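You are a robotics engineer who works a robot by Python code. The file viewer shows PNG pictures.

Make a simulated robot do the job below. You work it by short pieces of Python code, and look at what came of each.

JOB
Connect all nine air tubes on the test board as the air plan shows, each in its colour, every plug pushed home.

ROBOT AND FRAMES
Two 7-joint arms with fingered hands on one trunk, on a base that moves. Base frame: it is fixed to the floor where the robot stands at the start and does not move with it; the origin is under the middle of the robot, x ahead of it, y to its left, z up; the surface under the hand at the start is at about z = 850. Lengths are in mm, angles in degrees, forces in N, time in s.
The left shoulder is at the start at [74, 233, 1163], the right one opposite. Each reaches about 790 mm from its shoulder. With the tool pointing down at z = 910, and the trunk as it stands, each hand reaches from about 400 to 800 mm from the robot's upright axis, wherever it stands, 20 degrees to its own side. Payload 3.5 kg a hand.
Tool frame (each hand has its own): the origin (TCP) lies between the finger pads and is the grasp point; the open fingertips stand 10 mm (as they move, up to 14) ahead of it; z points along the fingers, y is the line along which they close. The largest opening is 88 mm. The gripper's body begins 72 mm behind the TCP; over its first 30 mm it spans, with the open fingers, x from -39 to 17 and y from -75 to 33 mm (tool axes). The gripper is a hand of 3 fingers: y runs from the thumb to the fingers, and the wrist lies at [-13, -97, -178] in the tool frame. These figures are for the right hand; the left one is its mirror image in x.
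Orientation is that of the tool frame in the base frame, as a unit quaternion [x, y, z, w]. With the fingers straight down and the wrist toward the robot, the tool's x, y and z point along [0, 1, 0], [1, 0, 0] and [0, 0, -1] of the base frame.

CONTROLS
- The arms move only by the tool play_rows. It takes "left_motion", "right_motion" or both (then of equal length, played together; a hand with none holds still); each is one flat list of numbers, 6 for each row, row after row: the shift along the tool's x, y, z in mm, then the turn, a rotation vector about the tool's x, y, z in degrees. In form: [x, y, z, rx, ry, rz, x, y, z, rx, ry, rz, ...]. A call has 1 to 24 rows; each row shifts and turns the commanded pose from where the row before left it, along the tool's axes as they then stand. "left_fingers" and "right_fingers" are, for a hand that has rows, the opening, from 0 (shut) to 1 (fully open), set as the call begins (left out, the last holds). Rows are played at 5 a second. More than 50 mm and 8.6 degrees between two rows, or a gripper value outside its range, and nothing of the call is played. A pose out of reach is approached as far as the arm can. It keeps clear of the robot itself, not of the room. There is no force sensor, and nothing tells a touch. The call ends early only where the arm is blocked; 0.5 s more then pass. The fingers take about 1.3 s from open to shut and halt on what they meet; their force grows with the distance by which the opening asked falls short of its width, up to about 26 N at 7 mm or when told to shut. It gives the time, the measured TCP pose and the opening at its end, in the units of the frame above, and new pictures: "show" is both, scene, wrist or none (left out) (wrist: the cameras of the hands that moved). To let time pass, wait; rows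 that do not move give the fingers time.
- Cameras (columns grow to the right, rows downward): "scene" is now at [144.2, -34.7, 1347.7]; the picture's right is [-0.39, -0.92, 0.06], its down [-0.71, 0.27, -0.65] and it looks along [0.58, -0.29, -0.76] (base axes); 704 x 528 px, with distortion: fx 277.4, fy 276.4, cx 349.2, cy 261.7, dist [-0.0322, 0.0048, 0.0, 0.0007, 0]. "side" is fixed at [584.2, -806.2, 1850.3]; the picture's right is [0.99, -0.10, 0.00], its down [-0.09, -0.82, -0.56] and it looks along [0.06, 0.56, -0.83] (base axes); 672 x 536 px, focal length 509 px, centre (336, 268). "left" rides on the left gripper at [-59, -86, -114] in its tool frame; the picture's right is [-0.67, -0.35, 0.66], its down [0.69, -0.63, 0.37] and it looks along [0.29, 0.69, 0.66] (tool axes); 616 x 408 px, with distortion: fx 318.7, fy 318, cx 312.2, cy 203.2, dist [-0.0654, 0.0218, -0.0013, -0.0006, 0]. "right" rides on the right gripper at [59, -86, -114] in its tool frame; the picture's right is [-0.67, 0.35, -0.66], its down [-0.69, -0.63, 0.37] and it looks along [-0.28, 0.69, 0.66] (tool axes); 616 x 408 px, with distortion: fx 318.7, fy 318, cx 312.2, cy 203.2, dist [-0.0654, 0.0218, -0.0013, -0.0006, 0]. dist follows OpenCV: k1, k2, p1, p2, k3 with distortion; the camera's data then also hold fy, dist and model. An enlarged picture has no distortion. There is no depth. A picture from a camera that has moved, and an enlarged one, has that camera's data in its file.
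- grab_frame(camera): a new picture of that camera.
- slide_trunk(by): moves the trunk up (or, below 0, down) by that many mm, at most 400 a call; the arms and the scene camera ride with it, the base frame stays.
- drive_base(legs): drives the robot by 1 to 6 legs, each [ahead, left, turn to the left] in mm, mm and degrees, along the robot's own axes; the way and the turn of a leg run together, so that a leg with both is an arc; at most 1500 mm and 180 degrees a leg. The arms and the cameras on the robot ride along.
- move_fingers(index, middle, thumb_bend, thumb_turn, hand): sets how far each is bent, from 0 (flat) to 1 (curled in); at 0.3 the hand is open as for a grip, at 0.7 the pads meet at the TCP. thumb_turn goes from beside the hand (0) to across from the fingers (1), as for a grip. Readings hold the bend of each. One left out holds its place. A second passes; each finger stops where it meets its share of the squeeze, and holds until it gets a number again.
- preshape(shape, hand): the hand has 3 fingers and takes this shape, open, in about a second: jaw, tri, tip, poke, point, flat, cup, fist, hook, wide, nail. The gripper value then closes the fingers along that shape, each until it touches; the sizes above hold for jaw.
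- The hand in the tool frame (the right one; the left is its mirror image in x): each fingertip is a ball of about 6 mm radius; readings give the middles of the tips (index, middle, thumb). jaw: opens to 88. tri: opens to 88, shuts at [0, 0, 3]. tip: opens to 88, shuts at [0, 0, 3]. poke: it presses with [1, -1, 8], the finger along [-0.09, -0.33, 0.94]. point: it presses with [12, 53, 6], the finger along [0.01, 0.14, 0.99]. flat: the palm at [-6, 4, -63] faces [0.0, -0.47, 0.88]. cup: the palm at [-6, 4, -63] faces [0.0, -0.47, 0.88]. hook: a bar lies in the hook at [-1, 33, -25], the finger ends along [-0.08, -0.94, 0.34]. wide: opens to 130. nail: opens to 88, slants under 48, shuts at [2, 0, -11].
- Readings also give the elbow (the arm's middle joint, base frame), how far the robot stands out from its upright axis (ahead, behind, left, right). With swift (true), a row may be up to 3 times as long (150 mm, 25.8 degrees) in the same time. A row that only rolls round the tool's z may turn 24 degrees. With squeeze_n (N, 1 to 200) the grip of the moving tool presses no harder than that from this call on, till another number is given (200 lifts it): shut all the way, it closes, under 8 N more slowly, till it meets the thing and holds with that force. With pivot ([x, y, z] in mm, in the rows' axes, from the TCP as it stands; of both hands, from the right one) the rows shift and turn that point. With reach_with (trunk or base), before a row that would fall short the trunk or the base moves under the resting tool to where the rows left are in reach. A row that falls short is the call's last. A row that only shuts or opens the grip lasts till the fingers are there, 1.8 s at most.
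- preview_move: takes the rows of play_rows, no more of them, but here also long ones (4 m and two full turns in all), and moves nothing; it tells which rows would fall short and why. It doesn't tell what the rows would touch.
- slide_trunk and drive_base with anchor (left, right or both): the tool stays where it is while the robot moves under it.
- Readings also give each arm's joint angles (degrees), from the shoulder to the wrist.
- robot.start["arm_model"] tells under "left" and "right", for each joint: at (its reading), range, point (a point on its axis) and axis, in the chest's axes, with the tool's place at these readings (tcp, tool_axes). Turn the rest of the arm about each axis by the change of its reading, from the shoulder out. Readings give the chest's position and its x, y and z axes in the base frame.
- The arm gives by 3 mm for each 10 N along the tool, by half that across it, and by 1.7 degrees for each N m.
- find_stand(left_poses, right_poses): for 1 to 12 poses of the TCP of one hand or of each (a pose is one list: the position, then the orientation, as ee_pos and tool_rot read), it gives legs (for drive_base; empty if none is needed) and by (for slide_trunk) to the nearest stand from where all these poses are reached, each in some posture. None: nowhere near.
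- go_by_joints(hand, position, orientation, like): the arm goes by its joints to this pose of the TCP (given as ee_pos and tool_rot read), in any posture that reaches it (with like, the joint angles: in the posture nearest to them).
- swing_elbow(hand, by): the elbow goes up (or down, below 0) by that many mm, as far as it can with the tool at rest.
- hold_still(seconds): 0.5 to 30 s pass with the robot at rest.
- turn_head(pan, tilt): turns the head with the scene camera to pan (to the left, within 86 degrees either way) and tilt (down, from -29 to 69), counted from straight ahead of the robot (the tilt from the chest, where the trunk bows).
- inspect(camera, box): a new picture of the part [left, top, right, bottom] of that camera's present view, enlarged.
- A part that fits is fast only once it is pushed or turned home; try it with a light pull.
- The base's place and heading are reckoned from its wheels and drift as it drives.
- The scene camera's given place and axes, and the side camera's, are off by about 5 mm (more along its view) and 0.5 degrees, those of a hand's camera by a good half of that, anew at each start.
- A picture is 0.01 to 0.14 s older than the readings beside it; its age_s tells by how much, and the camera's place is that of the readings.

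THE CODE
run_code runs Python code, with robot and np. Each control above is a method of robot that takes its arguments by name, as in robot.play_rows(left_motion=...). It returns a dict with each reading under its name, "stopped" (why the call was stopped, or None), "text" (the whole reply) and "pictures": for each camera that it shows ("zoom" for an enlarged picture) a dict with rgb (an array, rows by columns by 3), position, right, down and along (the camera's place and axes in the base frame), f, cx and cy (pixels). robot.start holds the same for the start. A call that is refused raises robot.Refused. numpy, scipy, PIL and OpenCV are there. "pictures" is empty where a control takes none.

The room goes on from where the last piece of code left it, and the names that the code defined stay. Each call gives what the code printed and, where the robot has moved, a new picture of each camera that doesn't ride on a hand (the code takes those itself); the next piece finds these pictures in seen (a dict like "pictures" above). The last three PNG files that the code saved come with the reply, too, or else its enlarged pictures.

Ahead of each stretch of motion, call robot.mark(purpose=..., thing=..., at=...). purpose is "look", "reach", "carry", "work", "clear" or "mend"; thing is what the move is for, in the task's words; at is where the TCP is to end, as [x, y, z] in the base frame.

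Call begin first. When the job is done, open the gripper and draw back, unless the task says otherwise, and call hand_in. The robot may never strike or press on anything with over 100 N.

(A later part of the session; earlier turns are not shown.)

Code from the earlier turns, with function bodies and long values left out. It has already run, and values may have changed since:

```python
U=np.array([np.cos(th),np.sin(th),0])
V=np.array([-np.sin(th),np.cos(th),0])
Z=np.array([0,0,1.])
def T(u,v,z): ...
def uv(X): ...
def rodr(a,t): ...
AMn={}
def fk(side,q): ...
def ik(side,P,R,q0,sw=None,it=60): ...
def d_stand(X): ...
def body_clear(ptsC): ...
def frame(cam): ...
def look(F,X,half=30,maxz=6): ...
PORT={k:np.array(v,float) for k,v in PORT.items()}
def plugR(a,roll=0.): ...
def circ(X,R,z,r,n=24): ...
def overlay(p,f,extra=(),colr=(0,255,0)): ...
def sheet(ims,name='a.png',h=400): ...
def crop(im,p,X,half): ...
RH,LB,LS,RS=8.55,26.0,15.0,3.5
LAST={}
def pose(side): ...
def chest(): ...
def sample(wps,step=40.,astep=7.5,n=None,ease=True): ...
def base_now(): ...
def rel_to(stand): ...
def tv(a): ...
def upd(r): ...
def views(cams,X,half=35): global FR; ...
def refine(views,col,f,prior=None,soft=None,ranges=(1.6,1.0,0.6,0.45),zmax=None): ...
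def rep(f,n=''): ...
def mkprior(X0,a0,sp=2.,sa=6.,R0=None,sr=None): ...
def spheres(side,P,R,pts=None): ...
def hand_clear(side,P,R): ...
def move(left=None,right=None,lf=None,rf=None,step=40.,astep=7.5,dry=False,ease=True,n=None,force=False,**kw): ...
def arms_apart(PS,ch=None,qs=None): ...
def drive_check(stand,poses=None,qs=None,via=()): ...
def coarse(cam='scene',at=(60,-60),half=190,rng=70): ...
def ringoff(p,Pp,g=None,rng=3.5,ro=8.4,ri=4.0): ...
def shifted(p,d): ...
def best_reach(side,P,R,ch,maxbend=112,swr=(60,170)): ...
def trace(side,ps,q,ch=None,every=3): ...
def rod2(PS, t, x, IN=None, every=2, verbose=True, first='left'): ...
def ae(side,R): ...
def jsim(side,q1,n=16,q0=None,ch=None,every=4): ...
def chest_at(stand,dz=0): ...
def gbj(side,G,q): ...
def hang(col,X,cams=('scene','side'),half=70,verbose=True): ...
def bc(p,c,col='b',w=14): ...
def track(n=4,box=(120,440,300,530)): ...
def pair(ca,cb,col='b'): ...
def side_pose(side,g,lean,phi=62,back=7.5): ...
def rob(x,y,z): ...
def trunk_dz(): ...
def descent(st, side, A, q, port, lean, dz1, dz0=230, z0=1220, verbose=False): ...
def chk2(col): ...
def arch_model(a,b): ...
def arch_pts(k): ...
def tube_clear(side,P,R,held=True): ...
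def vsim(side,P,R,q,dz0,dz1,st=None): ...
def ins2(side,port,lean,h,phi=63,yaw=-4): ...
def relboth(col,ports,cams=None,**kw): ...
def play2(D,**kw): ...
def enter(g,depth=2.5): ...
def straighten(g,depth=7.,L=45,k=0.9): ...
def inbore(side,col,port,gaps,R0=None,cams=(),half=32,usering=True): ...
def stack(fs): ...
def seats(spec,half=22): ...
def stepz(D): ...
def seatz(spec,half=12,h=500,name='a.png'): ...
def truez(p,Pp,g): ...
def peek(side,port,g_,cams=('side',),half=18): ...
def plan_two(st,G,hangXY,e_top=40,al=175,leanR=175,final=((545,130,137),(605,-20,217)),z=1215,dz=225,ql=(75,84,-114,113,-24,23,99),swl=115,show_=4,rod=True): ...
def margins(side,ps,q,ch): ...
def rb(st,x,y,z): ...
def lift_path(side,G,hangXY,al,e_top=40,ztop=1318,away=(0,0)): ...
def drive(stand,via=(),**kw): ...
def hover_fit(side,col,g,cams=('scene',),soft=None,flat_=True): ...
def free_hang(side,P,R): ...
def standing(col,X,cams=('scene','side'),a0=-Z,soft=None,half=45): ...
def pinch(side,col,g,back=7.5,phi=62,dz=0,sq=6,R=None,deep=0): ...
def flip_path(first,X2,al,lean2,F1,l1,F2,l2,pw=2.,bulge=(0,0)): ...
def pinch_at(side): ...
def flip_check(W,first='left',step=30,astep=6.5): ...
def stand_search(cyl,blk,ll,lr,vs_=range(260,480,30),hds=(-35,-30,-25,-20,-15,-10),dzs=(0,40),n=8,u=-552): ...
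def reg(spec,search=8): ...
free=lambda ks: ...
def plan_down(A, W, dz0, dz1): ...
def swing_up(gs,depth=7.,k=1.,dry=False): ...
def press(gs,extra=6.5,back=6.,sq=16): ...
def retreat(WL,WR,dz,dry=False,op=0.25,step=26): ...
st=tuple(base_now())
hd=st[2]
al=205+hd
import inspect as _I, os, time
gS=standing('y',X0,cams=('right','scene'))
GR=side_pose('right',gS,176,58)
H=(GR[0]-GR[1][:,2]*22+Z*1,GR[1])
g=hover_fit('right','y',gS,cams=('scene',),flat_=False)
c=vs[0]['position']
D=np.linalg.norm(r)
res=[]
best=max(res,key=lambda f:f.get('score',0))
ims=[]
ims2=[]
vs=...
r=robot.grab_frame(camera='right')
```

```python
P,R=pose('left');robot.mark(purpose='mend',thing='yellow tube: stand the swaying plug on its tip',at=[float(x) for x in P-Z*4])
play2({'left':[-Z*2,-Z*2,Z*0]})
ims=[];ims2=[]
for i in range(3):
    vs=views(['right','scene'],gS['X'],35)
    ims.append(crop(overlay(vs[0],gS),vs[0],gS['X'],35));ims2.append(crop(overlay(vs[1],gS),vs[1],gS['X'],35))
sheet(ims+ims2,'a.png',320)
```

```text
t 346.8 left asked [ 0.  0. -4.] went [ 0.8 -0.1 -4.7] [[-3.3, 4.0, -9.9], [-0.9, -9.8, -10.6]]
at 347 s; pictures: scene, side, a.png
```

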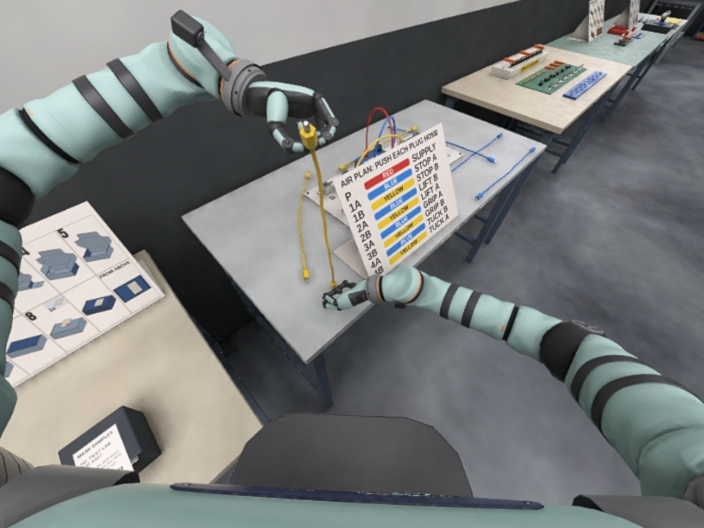

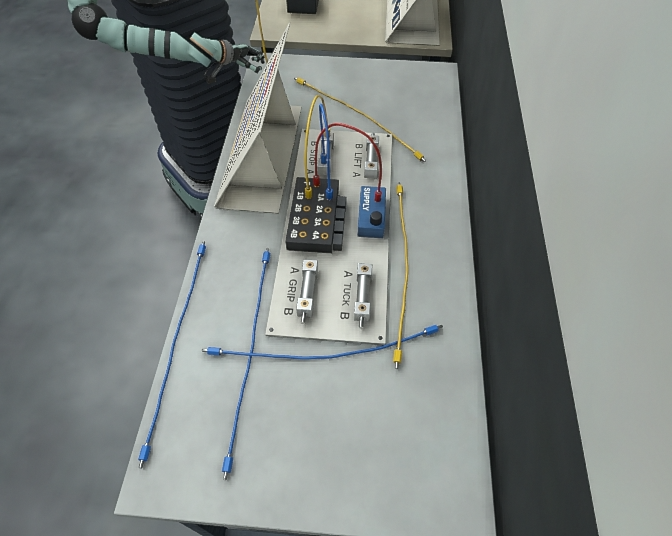

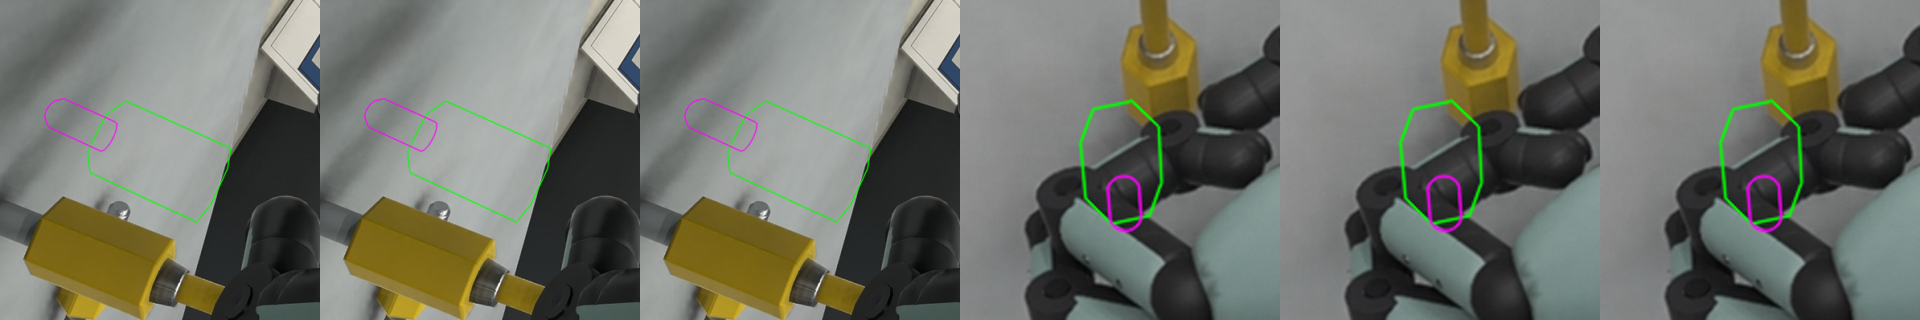

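```python
X0=T(-203,540,875)
g1=standing('y',X0,cams=('right','scene'))
time.sleep(0.6)
g2=standing('y',g1['X'],cams=('right','scene'))
print(np.linalg.norm(g1['X']-g2['X']))
```

```text
[-199.64  541.6   876.06] a [0.066, -0.104, -0.992] tip [-197.83  538.74  848.87] inl 0.65 n 65 sc 8.8 sd [1.01 0.21 0.32] [0.5  1.23 1.21] off [[0.0, 0.0], [-0.6, -0.2]]
 [-199.75  541.57  876.11] a [0.068, -0.103, -0.992] tip [-197.89  538.73  848.92] inl 0.62 n 65 sc 8.4 sd [1.01 0.21 0.32] [0.51 1.23 1.19] off [[0.0, 0.0], [-0.7, -0.3]]
0.12891950750691042
at 347 s; pictures: a.png
```

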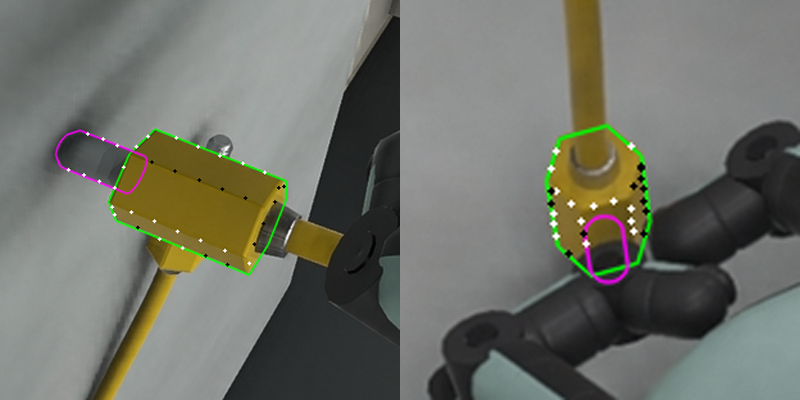

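```python
gS=g2
for ln in (176,170,165):
    GR=side_pose('right',gS,ln,58);P,R=pose('right');print(ln,uv(GR[0]),hand_clear('right',*GR),'collar in the tool frame now',(R.T@(gS['X']-gS['a']*(LB/2+7.5)-P)).round(1),margins('right',[GR],LAST['right_joint angles'],chest()))
print(LAST['right_fingertips'])
```

```text
176 [-192.07  545.77  893.76] board 195 (part 14) stand 39 collar in the tool frame now [ -2.2 -21.   22.5] ({'lim': 45, 'q6': 35, 'q6max': 35, 'stand': 39, 'body': 170, 'err': 0, 'elb': 67}, array([ 45.57,  21.94, -63.21,  67.21, -71.49,  35.03,  16.61]))
170 [-191.87  544.84  893.87] board 197 (part 14) stand 43 collar in the tool frame now [ -2.2 -21.   22.5] ({'lim': 46, 'q6': 25, 'q6max': 25, 'stand': 43, 'body': 172, 'err': 0, 'elb': 71}, array([ 44.56,  23.07, -65.02,  71.35, -73.88,  25.41,  27.09]))
165 [-191.78  544.05  893.96] board 199 (part 14) stand 46 collar in the tool frame now [ -2.2 -21.   22.5] ({'lim': 47, 'q6': 16, 'q6max': 16, 'stand': 46, 'body': 172, 'err': 0, 'elb': 74}, array([ 45.2 ,  24.19, -68.68,  74.29, -76.91,  16.13,  38.97]))
[[1.7, 17.6, -10.0], [-5.5, -2.2, -38.4], [1.8, -18.0, -11.4]]
at 347 s; pictures: none, as the robot has not moved
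```

```python
GR=side_pose('right',gS,175,58)
robot.mark(purpose='reach',thing='second plug of the yellow tube (2B to LIFT A)',at=[float(x) for x in GR[0]])
move(right=[(GR[0]-GR[1][:,2]*19+Z*0.5,GR[1])],step=12)
g=hover_fit('right','y',gS,cams=('scene',),flat_=False);print(tv(g['X']-gS['X']))
```

```text
right t 347.9 at [-207.38  548.62  903.6 ] miss [1.44 0.36 0.57] 0.48 deg grip 21.6 q [ 45  26 -65  75 -73  30  24] elbow [-639.  464. 1101.]
 [-197.17  542.32  876.04] a [0.048, -0.091, -0.995] tip [-195.84  539.84  848.79] inl 0.77 n 44 sc 14.3 sd [0.7  0.22 0.23] [0.56 1.22 0.95] off [[0.0, 0.0], [1.2, -0.1]]
[ 2.59  0.76 -0.07]
at 348 s; pictures: scene, side, a.png
```

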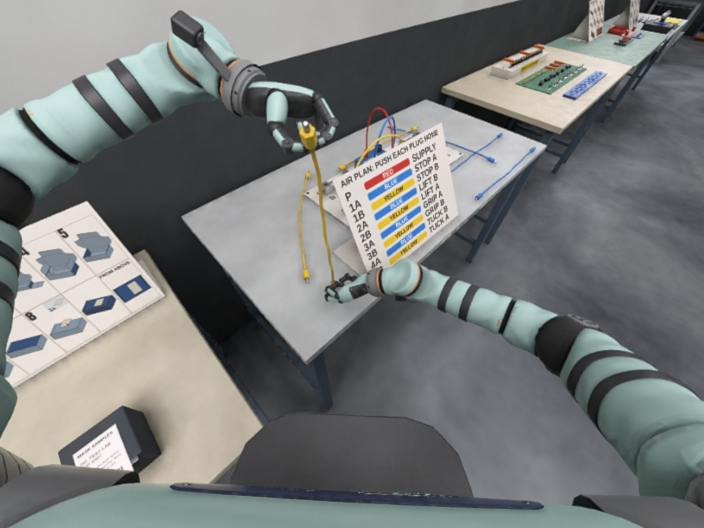

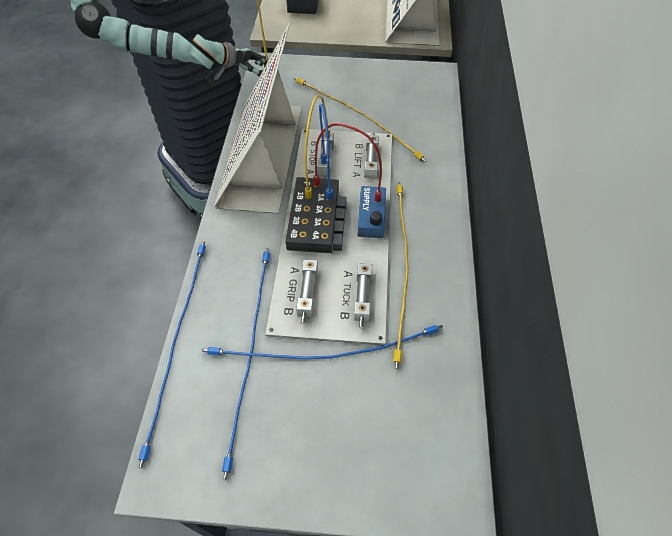

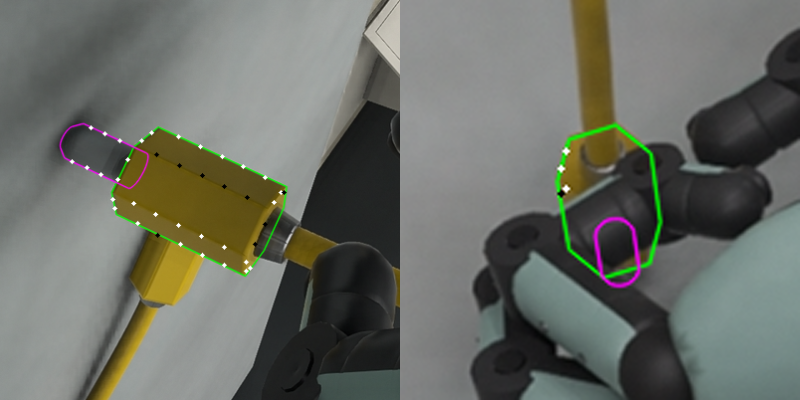

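```python
gm_=dict(g,X=g['X']*0.4+gS['X']*0.6)
gR=pinch('right','y',gm_,R=GR[1],sq=12,deep=1.5)
```

```text
right t 348.8 at [-188.16  545.38  894.2 ] miss [ 1.08 -0.3   1.09] 0.35 deg grip 21.6 q [ 46  22 -64  68 -72  32  20] elbow [-624.  474. 1096.]
[[3.5, 4.4, -10.1], [-6.3, -3.2, -43.6], [2.1, -10.6, -11.0]]
 [-196.    542.45  876.59] a [0.048, -0.1, -0.994] tip [-194.69  539.72  849.36] inl 0.85 n 40 sc 14.3 sd [0.57 0.24 0.2 ] [1.21 0.31 0.95] off [[0.0, 0.0]]
  centre [19.55 -1.81  2.08] phi 59.1 yaw 0.4 off-flat 10 tips in plug [[6.3, 2.3, -20.0], [-5.2, -7.2, -21.8]] inl 0.85 n 40
  tube at [ 1.5 -2.  -8.7]
at 351 s; pictures: scene, side, a.png
```

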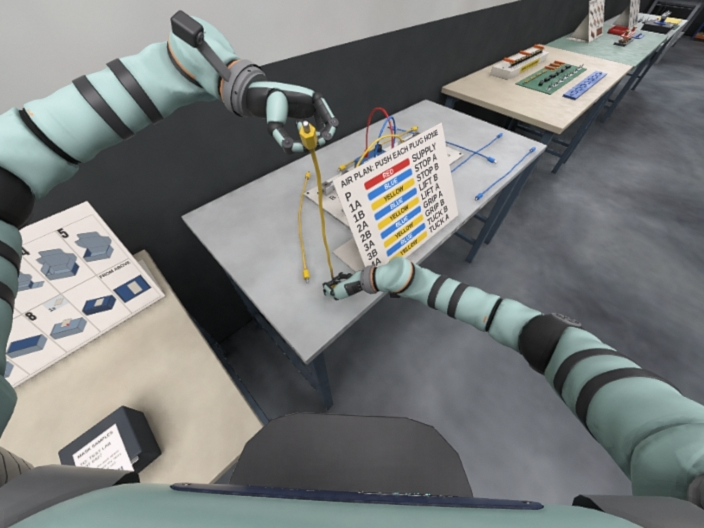

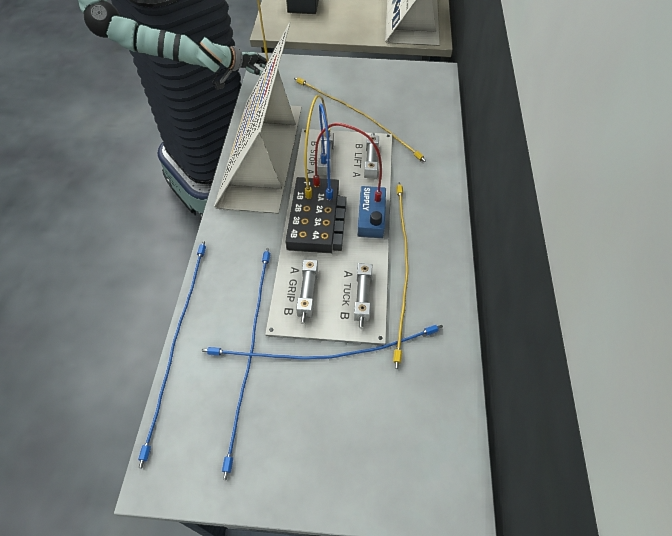

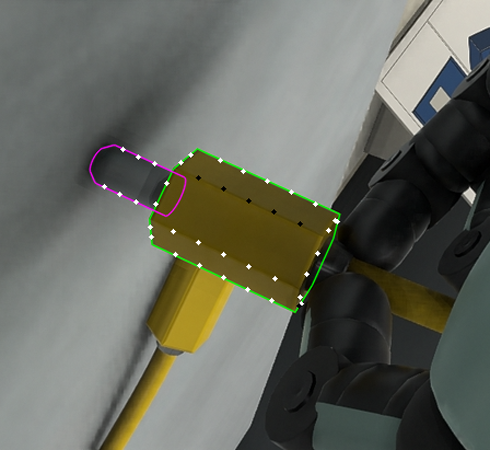

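```python
W=flip_path('left',pinch_at('right'),al,175,rb(st,590,130,1218),150+hd,rb(st,580,-125,1210),228+hd,pw=1.8,bulge=(-30,10))
PS=flip_check(W)
print(uv(W['left'][-1][0]),uv(W['right'][-1][0]))
stand_search('LIFTA','2B',(125,130,135,140),(205,210,215),vs_=range(340,460,20),hds=(-30,-27,-24,-21,-18),dzs=(-40,-20,0))
```

```text
sim left rows 24 stand 112 table 349 board 368 lim 13 body 202 err 0.3 dq 14 (part 14) q [ 66.  57. -49.  83. -68.  54.  44.] sw 76
sim right rows 24 stand 39 table 48 board 196 lim 46 body 174 err 0.2 dq 4 (part 14) q [ 71.  51. -53.  68. -61.  78.  15.] sw 77
arms apart 154
left {'lim': 13, 'q6': 48, 'q6max': 86, 'stand': 112, 'body': 202, 'err': 0, 'elb': 83}
right {'lim': 46, 'q6': 33, 'q6max': 78, 'stand': 39, 'body': 174, 'err': 0, 'elb': 68}
   0 chord 465 top 1335 hands 32 21 torque left phi 10 all 10; other phi -0 all 1 miss 3.6
   4 chord 410 top 1334 hands 30 24 torque left phi 5 all 5; other phi -8 all 10 miss 4.8
   8 chord 351 top 1316 hands 30 26 torque left phi 4 all 4; other phi -10 all 14 miss 4.9
   12 chord 308 top 1312 hands 31 26 torque left phi 5 all 6; other phi -9 all 14 miss 4.6
   16 chord 243 top 1321 hands 32 26 torque left phi 5 all 8; other phi -6 all 15 miss 4.3
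   20 chord 231 top 1344 hands 31 24 torque left phi 6 all 7; other phi -3 all 9 miss 3.6
   23 chord 259 top 1358 hands 28 23 torque left phi 4 all 4; other phi -4 all 4 miss 3.3
[ -78.35  511.27 1215.54] [-262.32  357.65 1207.54]
(62, -40, -21, 400, (62, 140, 80, 32, 529), (79, 215, 80, 85, 556))
(59, -40, -24, 380, (59, 140, 80, 30, 508), (79, 215, 80, 84, 558))
(58, -40, -21, 380, (58, 140, 80, 32, 520), (79, 215, 80, 81, 546))
(53, -40, -18, 380, (53, 140, 80, 33, 533), (79, 215, 80, 79, 535))
(52, -20, -24, 360, (52, 140, 80, 31, 512), (79, 215, 70, 84, 559))
(52, -40, -18, 400, (52, 140, 70, 37, 541), (79, 215, 80, 83, 545))
(52, -40, -21, 360, (52, 140, 80, 32, 512), (79, 215, 80, 78, 537))
(52, -40, -24, 360, (52, 140, 80, 31, 500), (79, 215, 80, 80, 549))
at 351 s; pictures: none, as the robot has not moved
```

```python
robot.mark(purpose='carry',thing='yellow tube (2B to LIFT A)',at=[float(x) for x in W['right'][-1][0]])
move(left=W['left'],right=W['right'],step=30,astep=6.5)
gg=chk2('y')
```

```text
left t 356.5 at [ -79.73  510.44 1213.4 ] miss [-1.51 -0.56 -2.14] 0.71 deg grip 0.2 q [ 66  57 -48  84 -69  55  45] elbow [ -78.  958. 1264.]
right t 356.5 at [-263.52  356.29 1205.9 ] miss [-1.43 -1.11 -1.64] 0.37 deg grip 1.5 q [ 70  52 -53  70 -60  77  16] elbow [-679.  375. 1268.]
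left a [0.19, 0.15, -0.97]  centre [-20.16  -8.59   0.72] phi 67.7 yaw -12.5 off-flat 15 tips in plug [[5.4, -6.5, -21.9], [1.6, 8.0, -22.5]] inl 0.97 n 40
right a [0.04, -0.01, -1.0]  centre [20.83 -3.25  0.45] phi 59.7 yaw -0.4 off-flat -7 tips in plug [[7.1, 2.6, -20.3], [-6.0, -3.0, -22.0]] inl 0.95 n 38
at 357 s; pictures: scene, side, a.png
```

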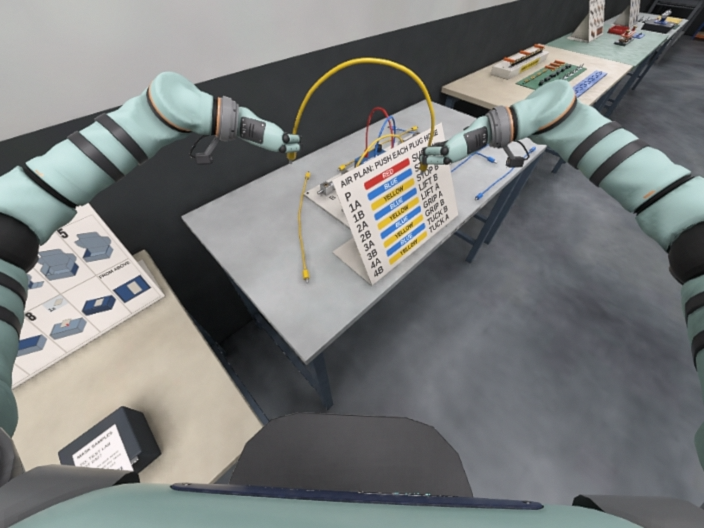

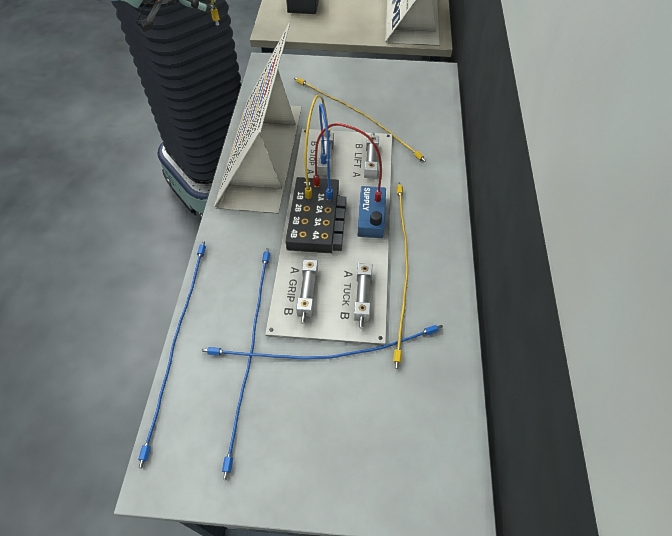

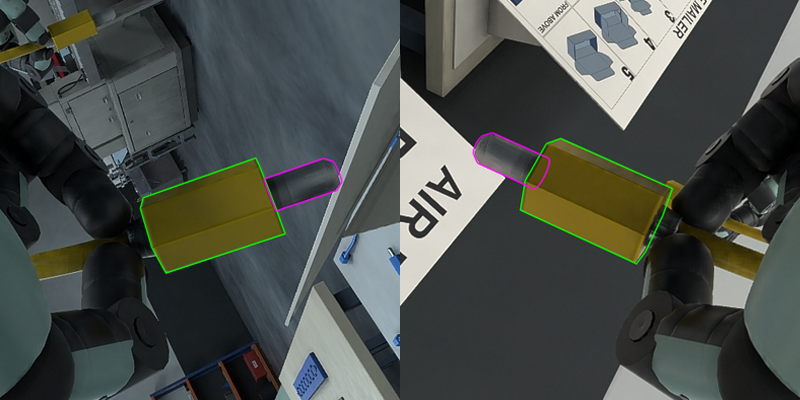

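```python
S4=(-552,390,-23)
for s_,port,lns in (('left','LIFTA',(120,130,135,140,145)),('right','2B',(205,210,215,220,225,230))):
    for ln in lns:
        P,R=ins2(s_,port,ln,-14,63,-6)
        print(s_,ln,hand_clear(s_,P,R),tube_clear(s_,P,R),[np.round(best_reach(s_,P,R,chest_at(S4,dz),swr=(70,90))).tolist() for dz in (-40,)])
drive_check(S4,via=[(-585,760,-42),(-580,500,-26)])
```

```text
left 120 board 23 (part 14) stand 180 {'P': (110, 10), '1A': (65, 7), '1B': (79, 2)} [[30.0, 80.0, 57.0, 562.0]]
left 130 board 23 (part 14) stand 175 {'P': (105, 10), '1A': (59, 6), '1B': (58, 2)} [[53.0, 90.0, 38.0, 536.0]]
left 135 board 23 (part 14) stand 164 {'P': (103, 10), '1A': (56, 6), '1B': (47, 2)} [[60.0, 90.0, 30.0, 524.0]]
left 140 board 23 (part 14) stand 152 {'P': (100, 10), '1A': (54, 6), '1B': (37, 2)} [[64.0, 90.0, 22.0, 513.0]]
left 145 board 23 (part 14) stand 140 {'P': (98, 10), '1A': (52, 6), '1B': (26, 3)} [[65.0, 80.0, 19.0, 503.0]]
right 205 board 9 (part 15) stand 82 {'P': (62, 10), '1A': (56, 17), '1B': (18, 10)} [[78.0, 80.0, 68.0, 532.0]]
right 210 board 11 (part 15) stand 83 {'P': (63, 10), '1A': (55, 17), '1B': (19, 10)} [[78.0, 70.0, 79.0, 547.0]]
right 215 board 13 (part 15) stand 84 {'P': (65, 10), '1A': (55, 17), '1B': (21, 10)} [[78.0, 70.0, 87.0, 563.0]]
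right 220 board 15 (part 15) stand 86 {'P': (67, 10), '1A': (55, 17), '1B': (22, 10)} [[78.0, 70.0, 96.0, 578.0]]
right 225 board 17 (part 15) stand 88 {'P': (68, 10), '1A': (55, 17), '1B': (24, 10)} [[-999, 0, 0, 0]]
right 230 board 19 (part 0) stand 90 {'P': (70, 10), '1A': (55, 17), '1B': (26, 10)} [[-999, 0, 0, 0]]
drive [[66.0, -82.0, 5.0], [82.0, -101.0, 8.0], [67.0, -111.0, 8.0], [71.0, -88.0, 3.0]] stand/board/lowest {'left': (98, 286, 1198), 'right': (85, 275, 1189)}
at 357 s; pictures: none, as the robot has not moved
```

```python
Rw,tw=rel_to(S4);robot.mark(purpose='carry',thing='yellow tube (2B to LIFT A)',at=[float(x) for x in Rw@pose('right')[0]+tw])
r=drive(S4,via=[(-585,760,-42),(-580,500,-26)]);print(r.get('stopped'))
coarse('scene',at=(60,-20),half=260,rng=45)
o=reg({'scene':free(['2A','2B','3A','3B','4A','4B','GRIPA','GRIPB','TUCKA','TUCKB','LIFTA','LIFTB']),'right':free(['2B','3B','4B','3A','4A']),'left':free(['LIFTA','LIFTB'])})
print(base_now())
```

```text
t 361.7 base [-551.81  384.8   -22.05] L [  46.38  274.54 1215.2 ] R [ -55.05   57.81 1205.6 ]
None
coarse: score 1.8 turn 0.0 du 1 dv 0
base [-551.87  388.15  -22.3 ] new obs 6 max res 0.11
[('scene', 'GRIPA'), ('scene', 'GRIPB'), ('scene', 'TUCKA'), ('scene', 'TUCKB'), ('scene', 'LIFTA'), ('scene', 'LIFTB')] ZB 895.37 [  45.85  275.33 1215.2 ] [ -56.52   59.04 1205.6 ]
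[-551.87  388.15  -22.3 ]
at 362 s; pictures: scene, side, 1138_zoom.png, 1139_zoom.png, 1140_zoom.png
```

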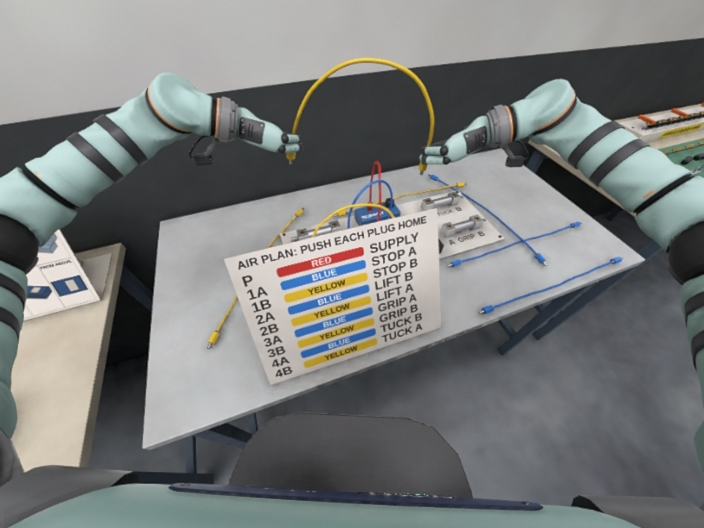

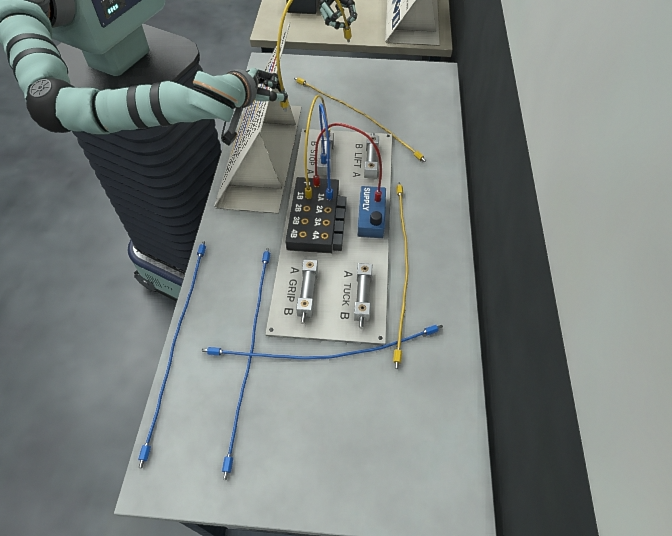

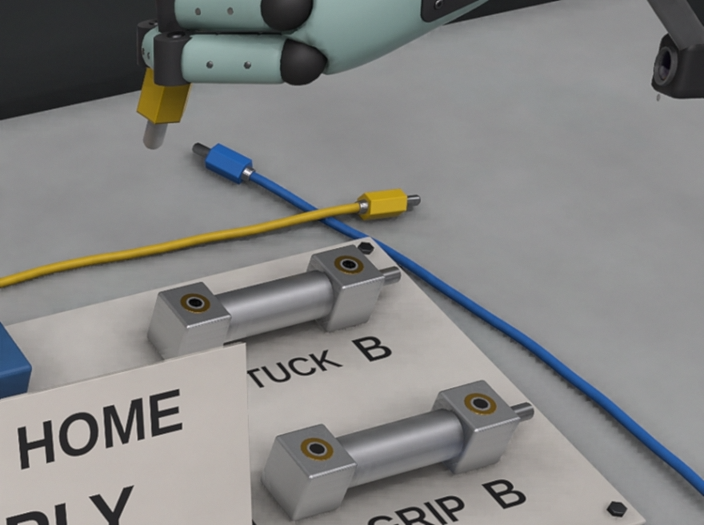

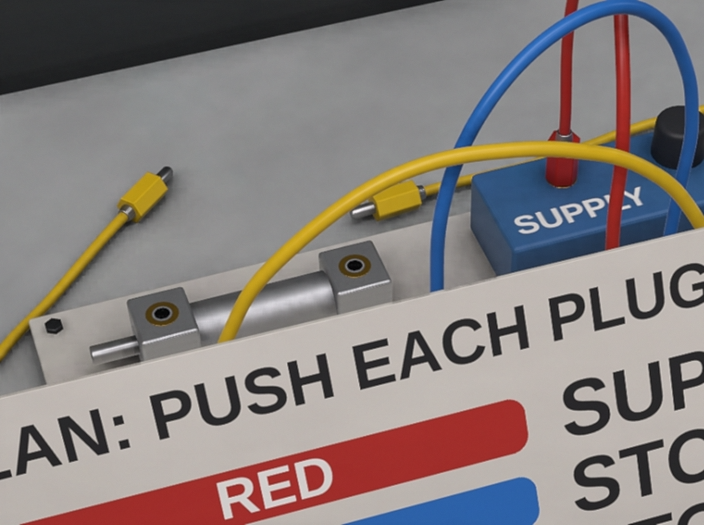

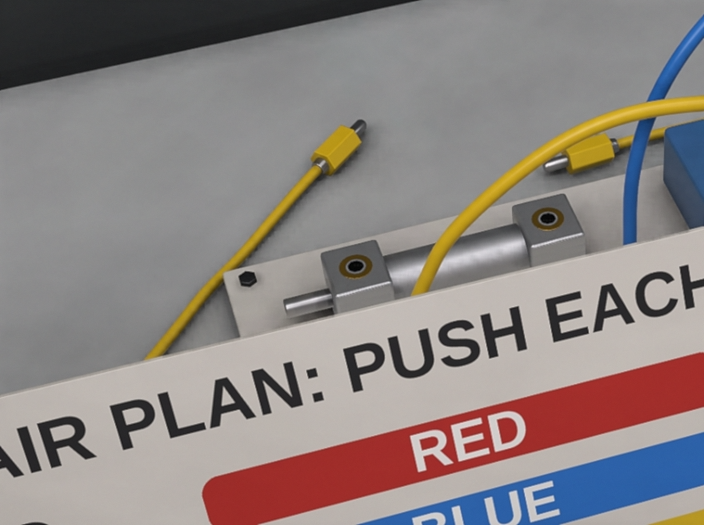

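```python
dz0=trunk_dz();dz1=-30;print(dz0)
LL,LR=135,212
GL=ins2('left','LIFTA',LL,6,63,-6);GRr=ins2('right','2B',LR,6,63,-6);print(uv(GL[0]),uv(GRr[0]))
def off(G,du,dv,z=None,dz=0):
    P=G[0]+U*du+V*dv+Z*dz
    if z is not None: P=P.copy();P[2]=z
    return (P,G[1])
for oL,oR in (((25,15),(0,-20)),((40,20),(5,-30))):
    A={'left':off(GL,*oL,1205),'right':off(GRr,*oR,1205)}
    WD={'left':[off(GL,oL[0]*.5,oL[1]*.5,dz=40),GL],'right':[off(GRr,oR[0]*.5,oR[1]*.5,dz=40),GRr]}
    PS=plan_down(A,WD,dz0,dz1)
```

```text
137.0
[126.44 169.62 945.6 ] [-18.8   22.41 947.6 ]
left high {'lim': 32, 'q6': 54, 'q6max': 58, 'stand': 112, 'body': 223, 'err': 0, 'elb': 34}
vsim left stand -53 err 677.0 lim 0 [  82.   14. -113.    2.  -79.  164. -115.]
left down {'lim': 0, 'q6': 164, 'q6max': 164, 'stand': -52, 'body': 126, 'err': 517, 'elb': 2} board 21 (part 14) stand 164
   tubes {'P': (100, 10), '1A': (56, 6), '1B': (47, 2)}
right high {'lim': 17, 'q6': 82, 'q6max': 113, 'stand': 97, 'body': 232, 'err': 11, 'elb': 19}
vsim right stand 44 err 25.6 lim 0 [ 86.  54. -65.  52. -49.  94.  -1.]
right down {'lim': 49, 'q6': 87, 'q6max': 93, 'stand': 60, 'body': 261, 'err': 0, 'elb': 51} board 11 (part 15) stand 83
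   tubes {'P': (64, 10), '1A': (55, 17), '1B': (20, 10)}
apart 160
left high {'lim': 9, 'q6': 55, 'q6max': 69, 'stand': 117, 'body': 204, 'err': 0, 'elb': 11}
vsim left stand -49 err 550.0 lim 0 [  85.   19. -104.    2.  -75.  164. -103.]
left down {'lim': 0, 'q6': 164, 'q6max': 164, 'stand': -52, 'body': 130, 'err': 534, 'elb': 2} board 21 (part 14) stand 164
   tubes {'P': (103, 10), '1A': (56, 6), '1B': (47, 2)}
right high {'lim': 0, 'q6': 81, 'q6max': 125, 'stand': 96, 'body': 216, 'err': 24, 'elb': 2}
vsim right stand -7 err 230.6 lim 0 [  91.   23. -111.    2.  -81.  164.  -93.]
right down {'lim': 0, 'q6': 164, 'q6max': 164, 'stand': -19, 'body': 185, 'err': 242, 'elb': 2} board 11 (part 15) stand 83
   tubes {'P': (64, 10), '1A': (55, 17), '1B': (20, 10)}
apart 160
at 362 s; pictures: none, as the robot has not moved
```

```python
def asim(side,P,R,q,dz0,dz1,follow=0.,st=None,verbose=True):
    st=base_now() if st is None else st;w=1e9;em=0;lim=AMn[side]['lim'];lm=1e9;bd=1e9
    for dz in np.linspace(dz0,dz1,12):
        pc,Rc=chest_at(st,dz);Pn=P+Z*(dz-dz0)*follow;q,e=ik(side,Rc.T@(Pn-pc),Rc.T@R,q,None,40);pts=fk(side,q)[2];S=spheres(side,Pn,R,pts@Rc.T+pc);w=min(w,(d_stand(S[:,:3])-S[:,3]).min());em=max(em,e);lm=min(lm,np.minimum(q-lim[:,0],lim[:,1]-q).min());bd=min(bd,body_clear(pts))
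    if verbose: print('asim',side,'stand %.0f err %.1f lim %.0f body %.0f'%(w,em,lm,bd),q.round())
    return q
def plan_from(B,Q,W,dz1,st=None):
    ch1=chest_at(base_now() if st is None else st,dz1);PS={};N=max(len(sample([B[s]]+W[s],25,6)) for s in B)
    for s in B:
        PS[s]=sample([B[s]]+W[s],25,6,N);P,R=W[s][-1];m,q=margins(s,PS[s]+[(P-Z*22,R)],Q[s],ch1);print(s,'down',m,q.round(),hand_clear(s,P-Z*22,R))
        tc=[tube_clear(s,*p) for p in PS[s]+[(P-Z*20,R)]];print('   tubes',{k:min(t[k] for t in tc) for k in tc[0]})
    print('apart %.0f rows %d'%(arms_apart(PS,ch1,Q),N));return PS
B={s:pose(s) for s in ('left','right')}
Q={s:asim(s,*B[s],np.array(LAST[s+'_joint angles']),dz0,dz1) for s in B}
WD={'left':[off(GL,5,25,1130),off(GL,12,10,1030),off(GL,5,4,dz=35),GL],'right':[off(GRr,0,-22,1140),off(GRr,0,-22,1030),off(GRr,0,-8,dz=35),GRr]}
PS=plan_from(B,Q,WD,dz1)
```

```text
asim left stand 127 err 0.0 lim 59 body 274 [ 92.  66. -45.  85. -71.  68.  59.]
asim right stand 94 err 0.0 lim 61 body 264 [ 94.  62. -48.  74. -62.  84.  33.]
left down {'lim': 59, 'q6': 41, 'q6max': 66, 'stand': 49, 'body': 240, 'err': 0, 'elb': 62} [ 69.  36. -46.  62. -72.  41.  43.] board 21 (part 14) stand 164
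   tubes {'P': (96, 10), '1A': (56, 6), '1B': (47, 2)}
right down {'lim': 44, 'q6': 87, 'q6max': 104, 'stand': 46, 'body': 255, 'err': 0, 'elb': 46} [ 71.  46. -53.  51. -60.  90.  -5.] board 11 (part 15) stand 83
   tubes {'P': (64, 10), '1A': (55, 17), '1B': (20, 10)}
apart 160 rows 15
at 362 s; pictures: none, as the robot has not moved
```

```python
robot.mark(purpose='carry',thing='yellow tube (2B to LIFT A)',at=[float(x) for x in GRr[0]])
r=upd(robot.slide_trunk(by=dz1-dz0,anchor='both'));print(r.get('stopped'),trunk_dz(),uv(pose('left')[0]),uv(pose('right')[0]),LAST['left_joint angles'],LAST['right_joint angles'])
move(left=WD['left'][:3],right=WD['right'][:3],step=28)
gg=chk2('y')
```

```text
None -30.0 [  47.58  275.85 1216.3 ] [ -56.46   58.74 1206.6 ] [92.0, 67.7, -44.2, 87.4, -71.0, 66.7, 60.7] [93.7, 63.5, -47.1, 76.7, -61.3, 83.4, 34.8]
left t 367.9 at [128.6  172.37 977.  ] miss [-3.02 -0.72 -3.6 ] 0.25 deg grip 0.2 q [ 73  43 -49  70 -74  40  53] elbow [ -86.  586. 1040.]
right t 367.9 at [-18.93  13.83 980.8 ] miss [-0.23 -0.54 -1.8 ] 0.18 deg grip 1.5 q [ 74  51 -51  58 -60  90   2] elbow [-388. -106. 1065.]
left a [0.02, 0.19, -0.98]  centre [-20.76  -8.99   0.08] phi 69.9 yaw -14.7 off-flat -5 tips in plug [[2.0, -7.5, -21.6], [3.1, 5.9, -21.9]] inl 0.84 n 43
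right a [0.03, 0.14, -0.99]  centre [20.85 -3.99 -0.55] phi 57.5 yaw -0.1 off-flat -16 tips in plug [[7.8, 3.3, -19.8], [-6.0, -0.3, -21.6]] inl 0.82 n 34
at 368 s; pictures: scene, side, a.png
```

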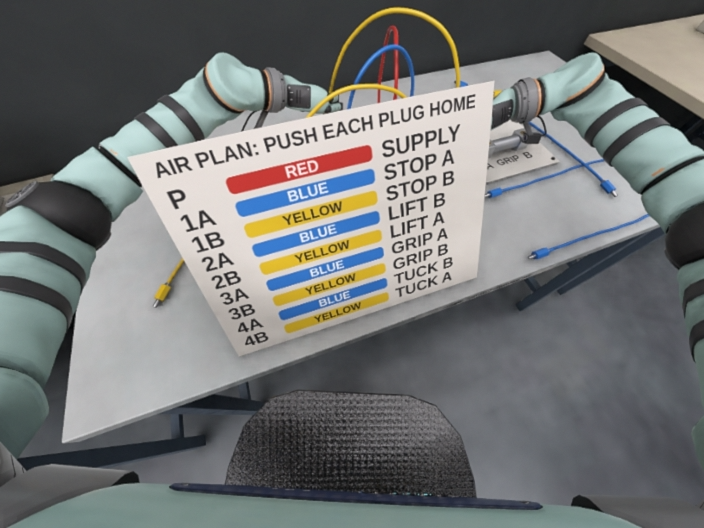

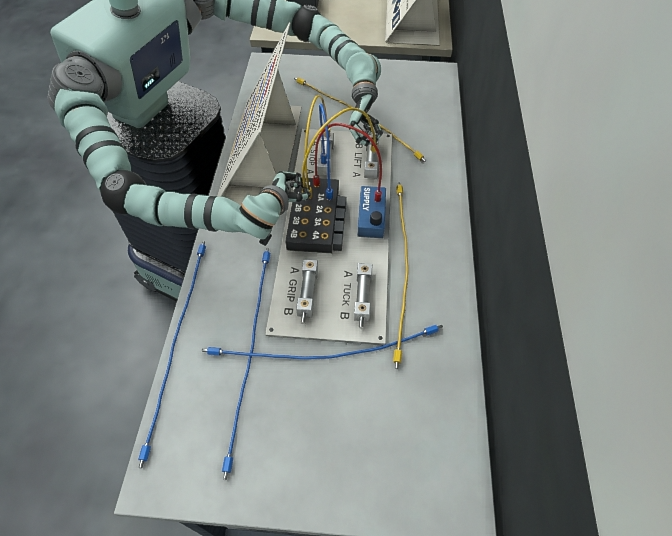

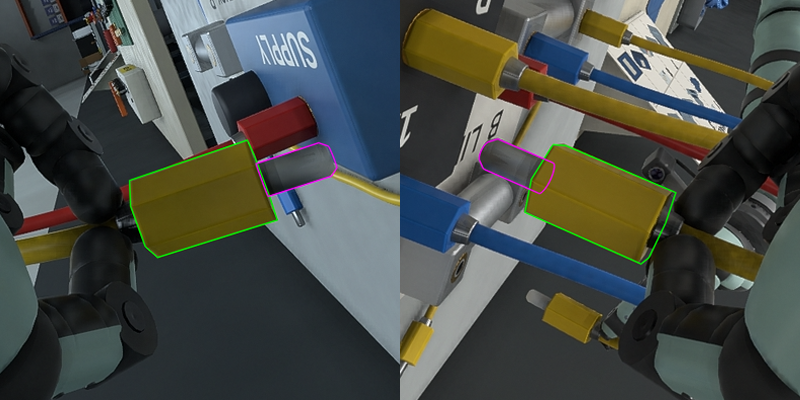

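```python
GL=ins2('left','LIFTA',LL,6,66,-11);GRr=ins2('right','2B',LR,6,61,-2)
for s_,G in (('left',GL),('right',GRr)): print(s_,hand_clear(s_,G[0]-Z*21,G[1]),tube_clear(s_,G[0]-Z*21,G[1]))
move(left=[GL],right=[GRr],step=12)
gg=relboth('y',{'left':'LIFTA','right':'2B'})
```

```text
left board 20 (part 14) stand 159 {'P': (105, 15), '1A': (58, 6), '1B': (46, 2)}
right board 9 (part 15) stand 79 {'P': (60, 10), '1A': (55, 17), '1B': (16, 10)}
left t 369.9 at [128.95 173.76 947.1 ] miss [0.96 1.49 0.09] 0.24 deg grip 0.2 q [ 66  39 -44  70 -70  35  48] elbow [-101.  587. 1007.]
right t 369.9 at [-19.28  25.86 947.5 ] miss [ 0.16 -0.85  0.7 ] 0.25 deg grip 1.5 q [ 73  50 -53  59 -63  88   0] elbow [-382. -103. 1058.]
left LIFTA
  ring left (array([-0.38, -0.88]), 0.71)
  ring side (array([0.12, 0.  ]), 0.94)
 [127.   182.44 926.57] a [-0.017, 0.105, -0.994] tip [126.55 185.32 899.33] inl 0.72 n 76 sc 17.9 sd [0.13 0.56 0.08] [0.4  0.8  0.71] off [[0.0, 0.0], [0.1, 0.0]]
  centre [-20.69  -8.53   0.82] phi 70.5 yaw -15.0 off-flat -4 tips in plug [[3.1, -7.0, -21.7], [4.1, 6.4, -21.9]] inl 0.72 n 76
tip - port [1.55 1.32 5.96] gap 20.3 reading error [ 0.95  0.1  -0.05]
right 2B
  ring right (array([-0.78, -1.34]), 0.9)
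  ring side (array([0.12, 0.12]), 0.95)
 [-26.48  16.09 931.11] a [0.046, 0.107, -0.993] tip [-25.23  19.03 903.9 ] inl 0.76 n 38 sc 11.5 sd [0.38 0.54 0.39] [1.71 0.79 0.84] off [[0.0, 0.0], [-0.0, -0.0]]
  centre [21.05 -4.7  -1.83] phi 55.4 yaw 2.1 off-flat -19 tips in plug [[9.0, 4.9, -18.8], [-4.9, 2.3, -21.1]] inl 0.76 n 38
tip - port [ 0.77 -0.97  8.53] gap 22.8 reading error [ 0.9  -0.18  1.25]
at 370 s; pictures: scene, side, a.png
```

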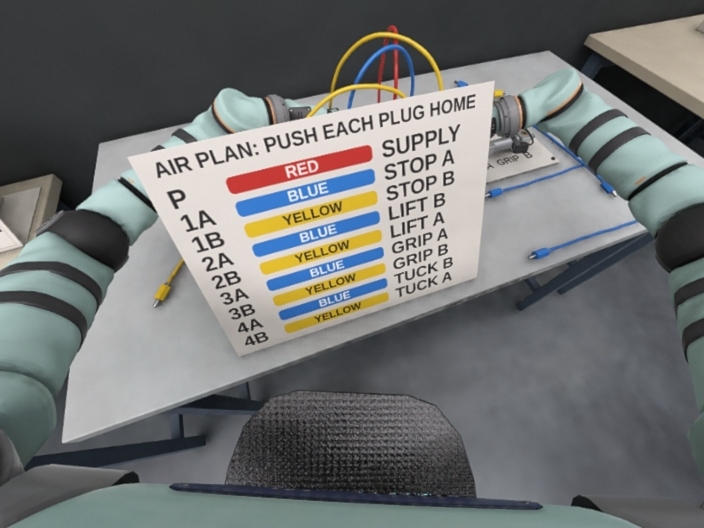

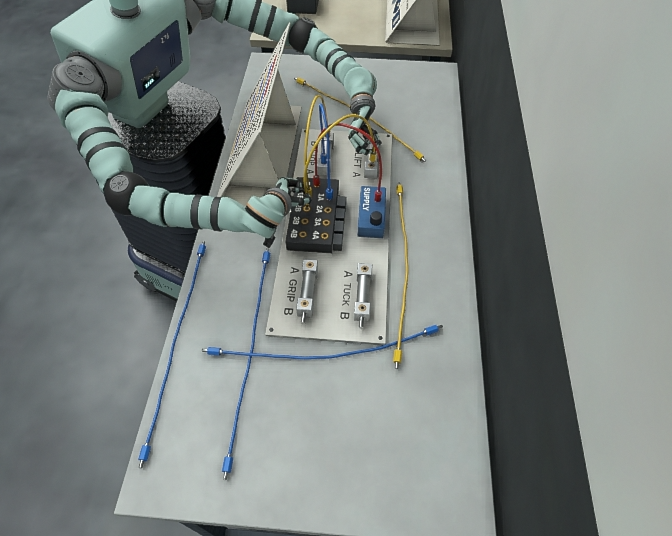

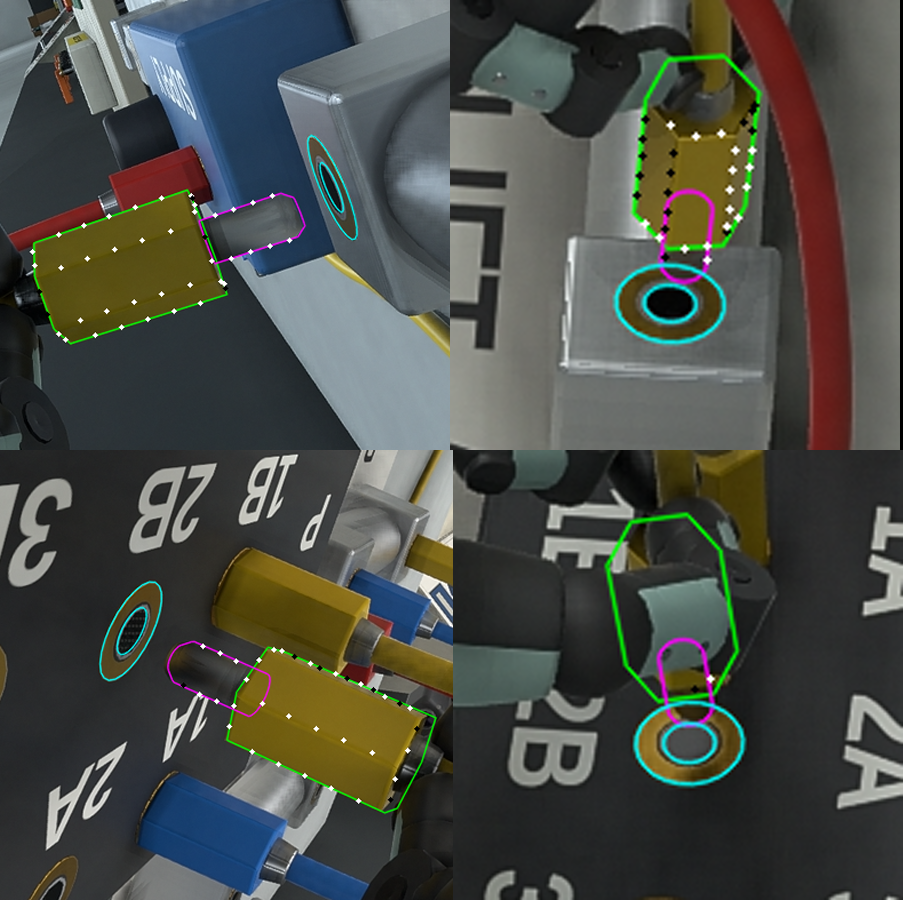

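```python
Pp=T(*PORT['2B']);ims=[]
for cam in ('side','left','scene'):
    p=look(frame(cam),Pp+Z*12,26)
    if p is None: print(cam,'none');continue
    im=(255*(np.asarray(p['rgb'])/255.)**0.7).astype(np.uint8)
    ims+=[crop(im,p,Pp+Z*12,26),crop(overlay(dict(p,rgb=im),gg['right'],[circ(Pp,np.eye(3),0,8.4),circ(Pp,np.eye(3),0,4)]),p,Pp+Z*12,26)]
sheet(ims[:4],'a.png',480)
print(LAST['right_fingertips'],uv(frame('right')['position']) if 'position' in frame('right') else '')
sheet([np.asarray(robot.grab_frame(camera=c)['pictures'][c]['rgb']) for c in ('left','right')],'b.png',480)
```

```text
[[3.5, 4.4, -10.1], [-7.4, -2.2, -48.1], [2.0, -9.8, -11.1]] [ -83.99 -110.33  949.33]
at 370 s; pictures: a.png, b.png
```

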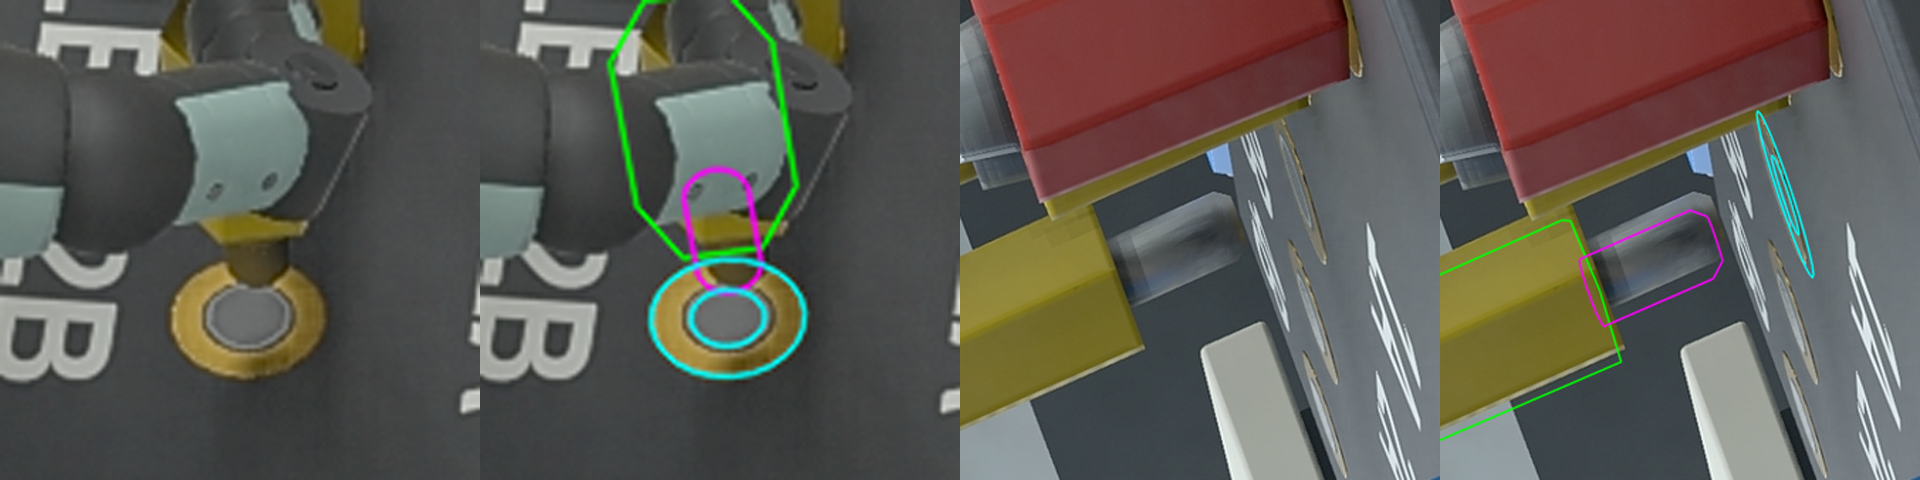

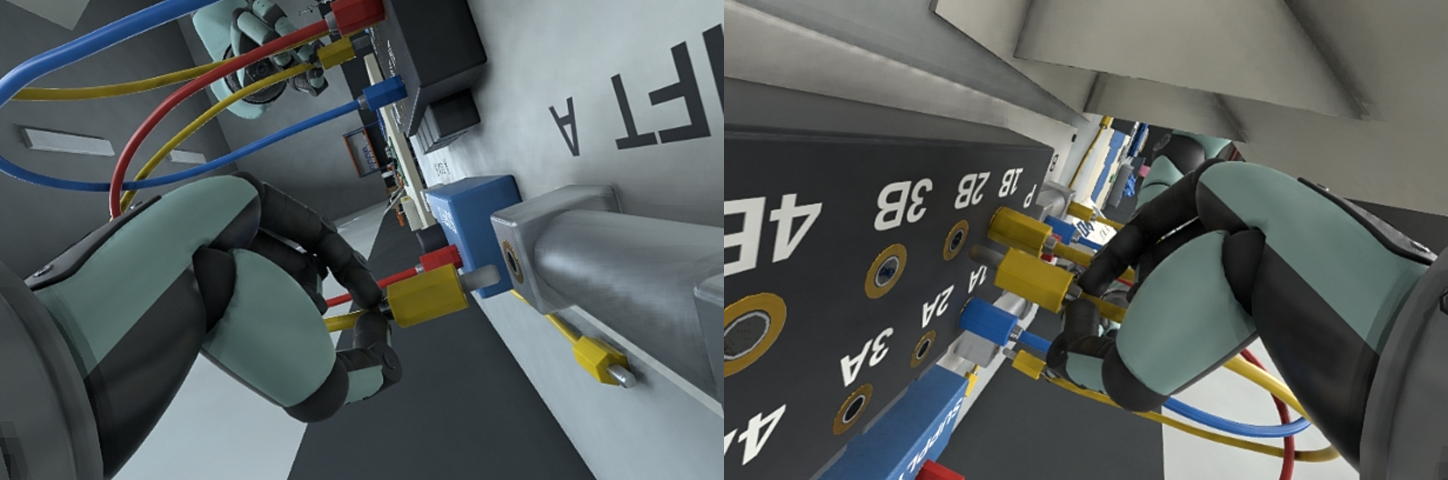

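```python
def along(side,g,dd):
    c=frame(side)['position'];r=g['X']-c;r/=np.linalg.norm(r);return dict(g,X=g['X']+r*dd,tip=g['tip']+r*dd,d=g['d']+r*dd)
def tryray(side,port,g,dds=(0,1.5,3),cam='side',half=16):
    Pp=T(*PORT[port]);p=look(frame(cam),Pp+Z*8,half);o=ringoff(p,Pp,g);q=shifted(p,o[0]) if o and o[1]>0.5 else p;im=(255*(np.asarray(p['rgb'])/255.)**0.6).astype(np.uint8);ims=[crop(im,p,Pp+Z*8,half)]
    for dd in dds:
        h=along(side,g,dd);print(dd,tv(h['d']));ims.append(crop(overlay(dict(q,rgb=im),h,[circ(Pp,np.eye(3),0,8.4)]),p,Pp+Z*8,half))
    sheet(ims,'a.png',450)
tryray('right','2B',gg['right'],(1,2,3))
```

```text
1 [ 1.18 -0.07  8.4 ]
2 [1.59 0.84 8.27]
3 [2.   1.74 8.14]
at 370 s; pictures: a.png
```

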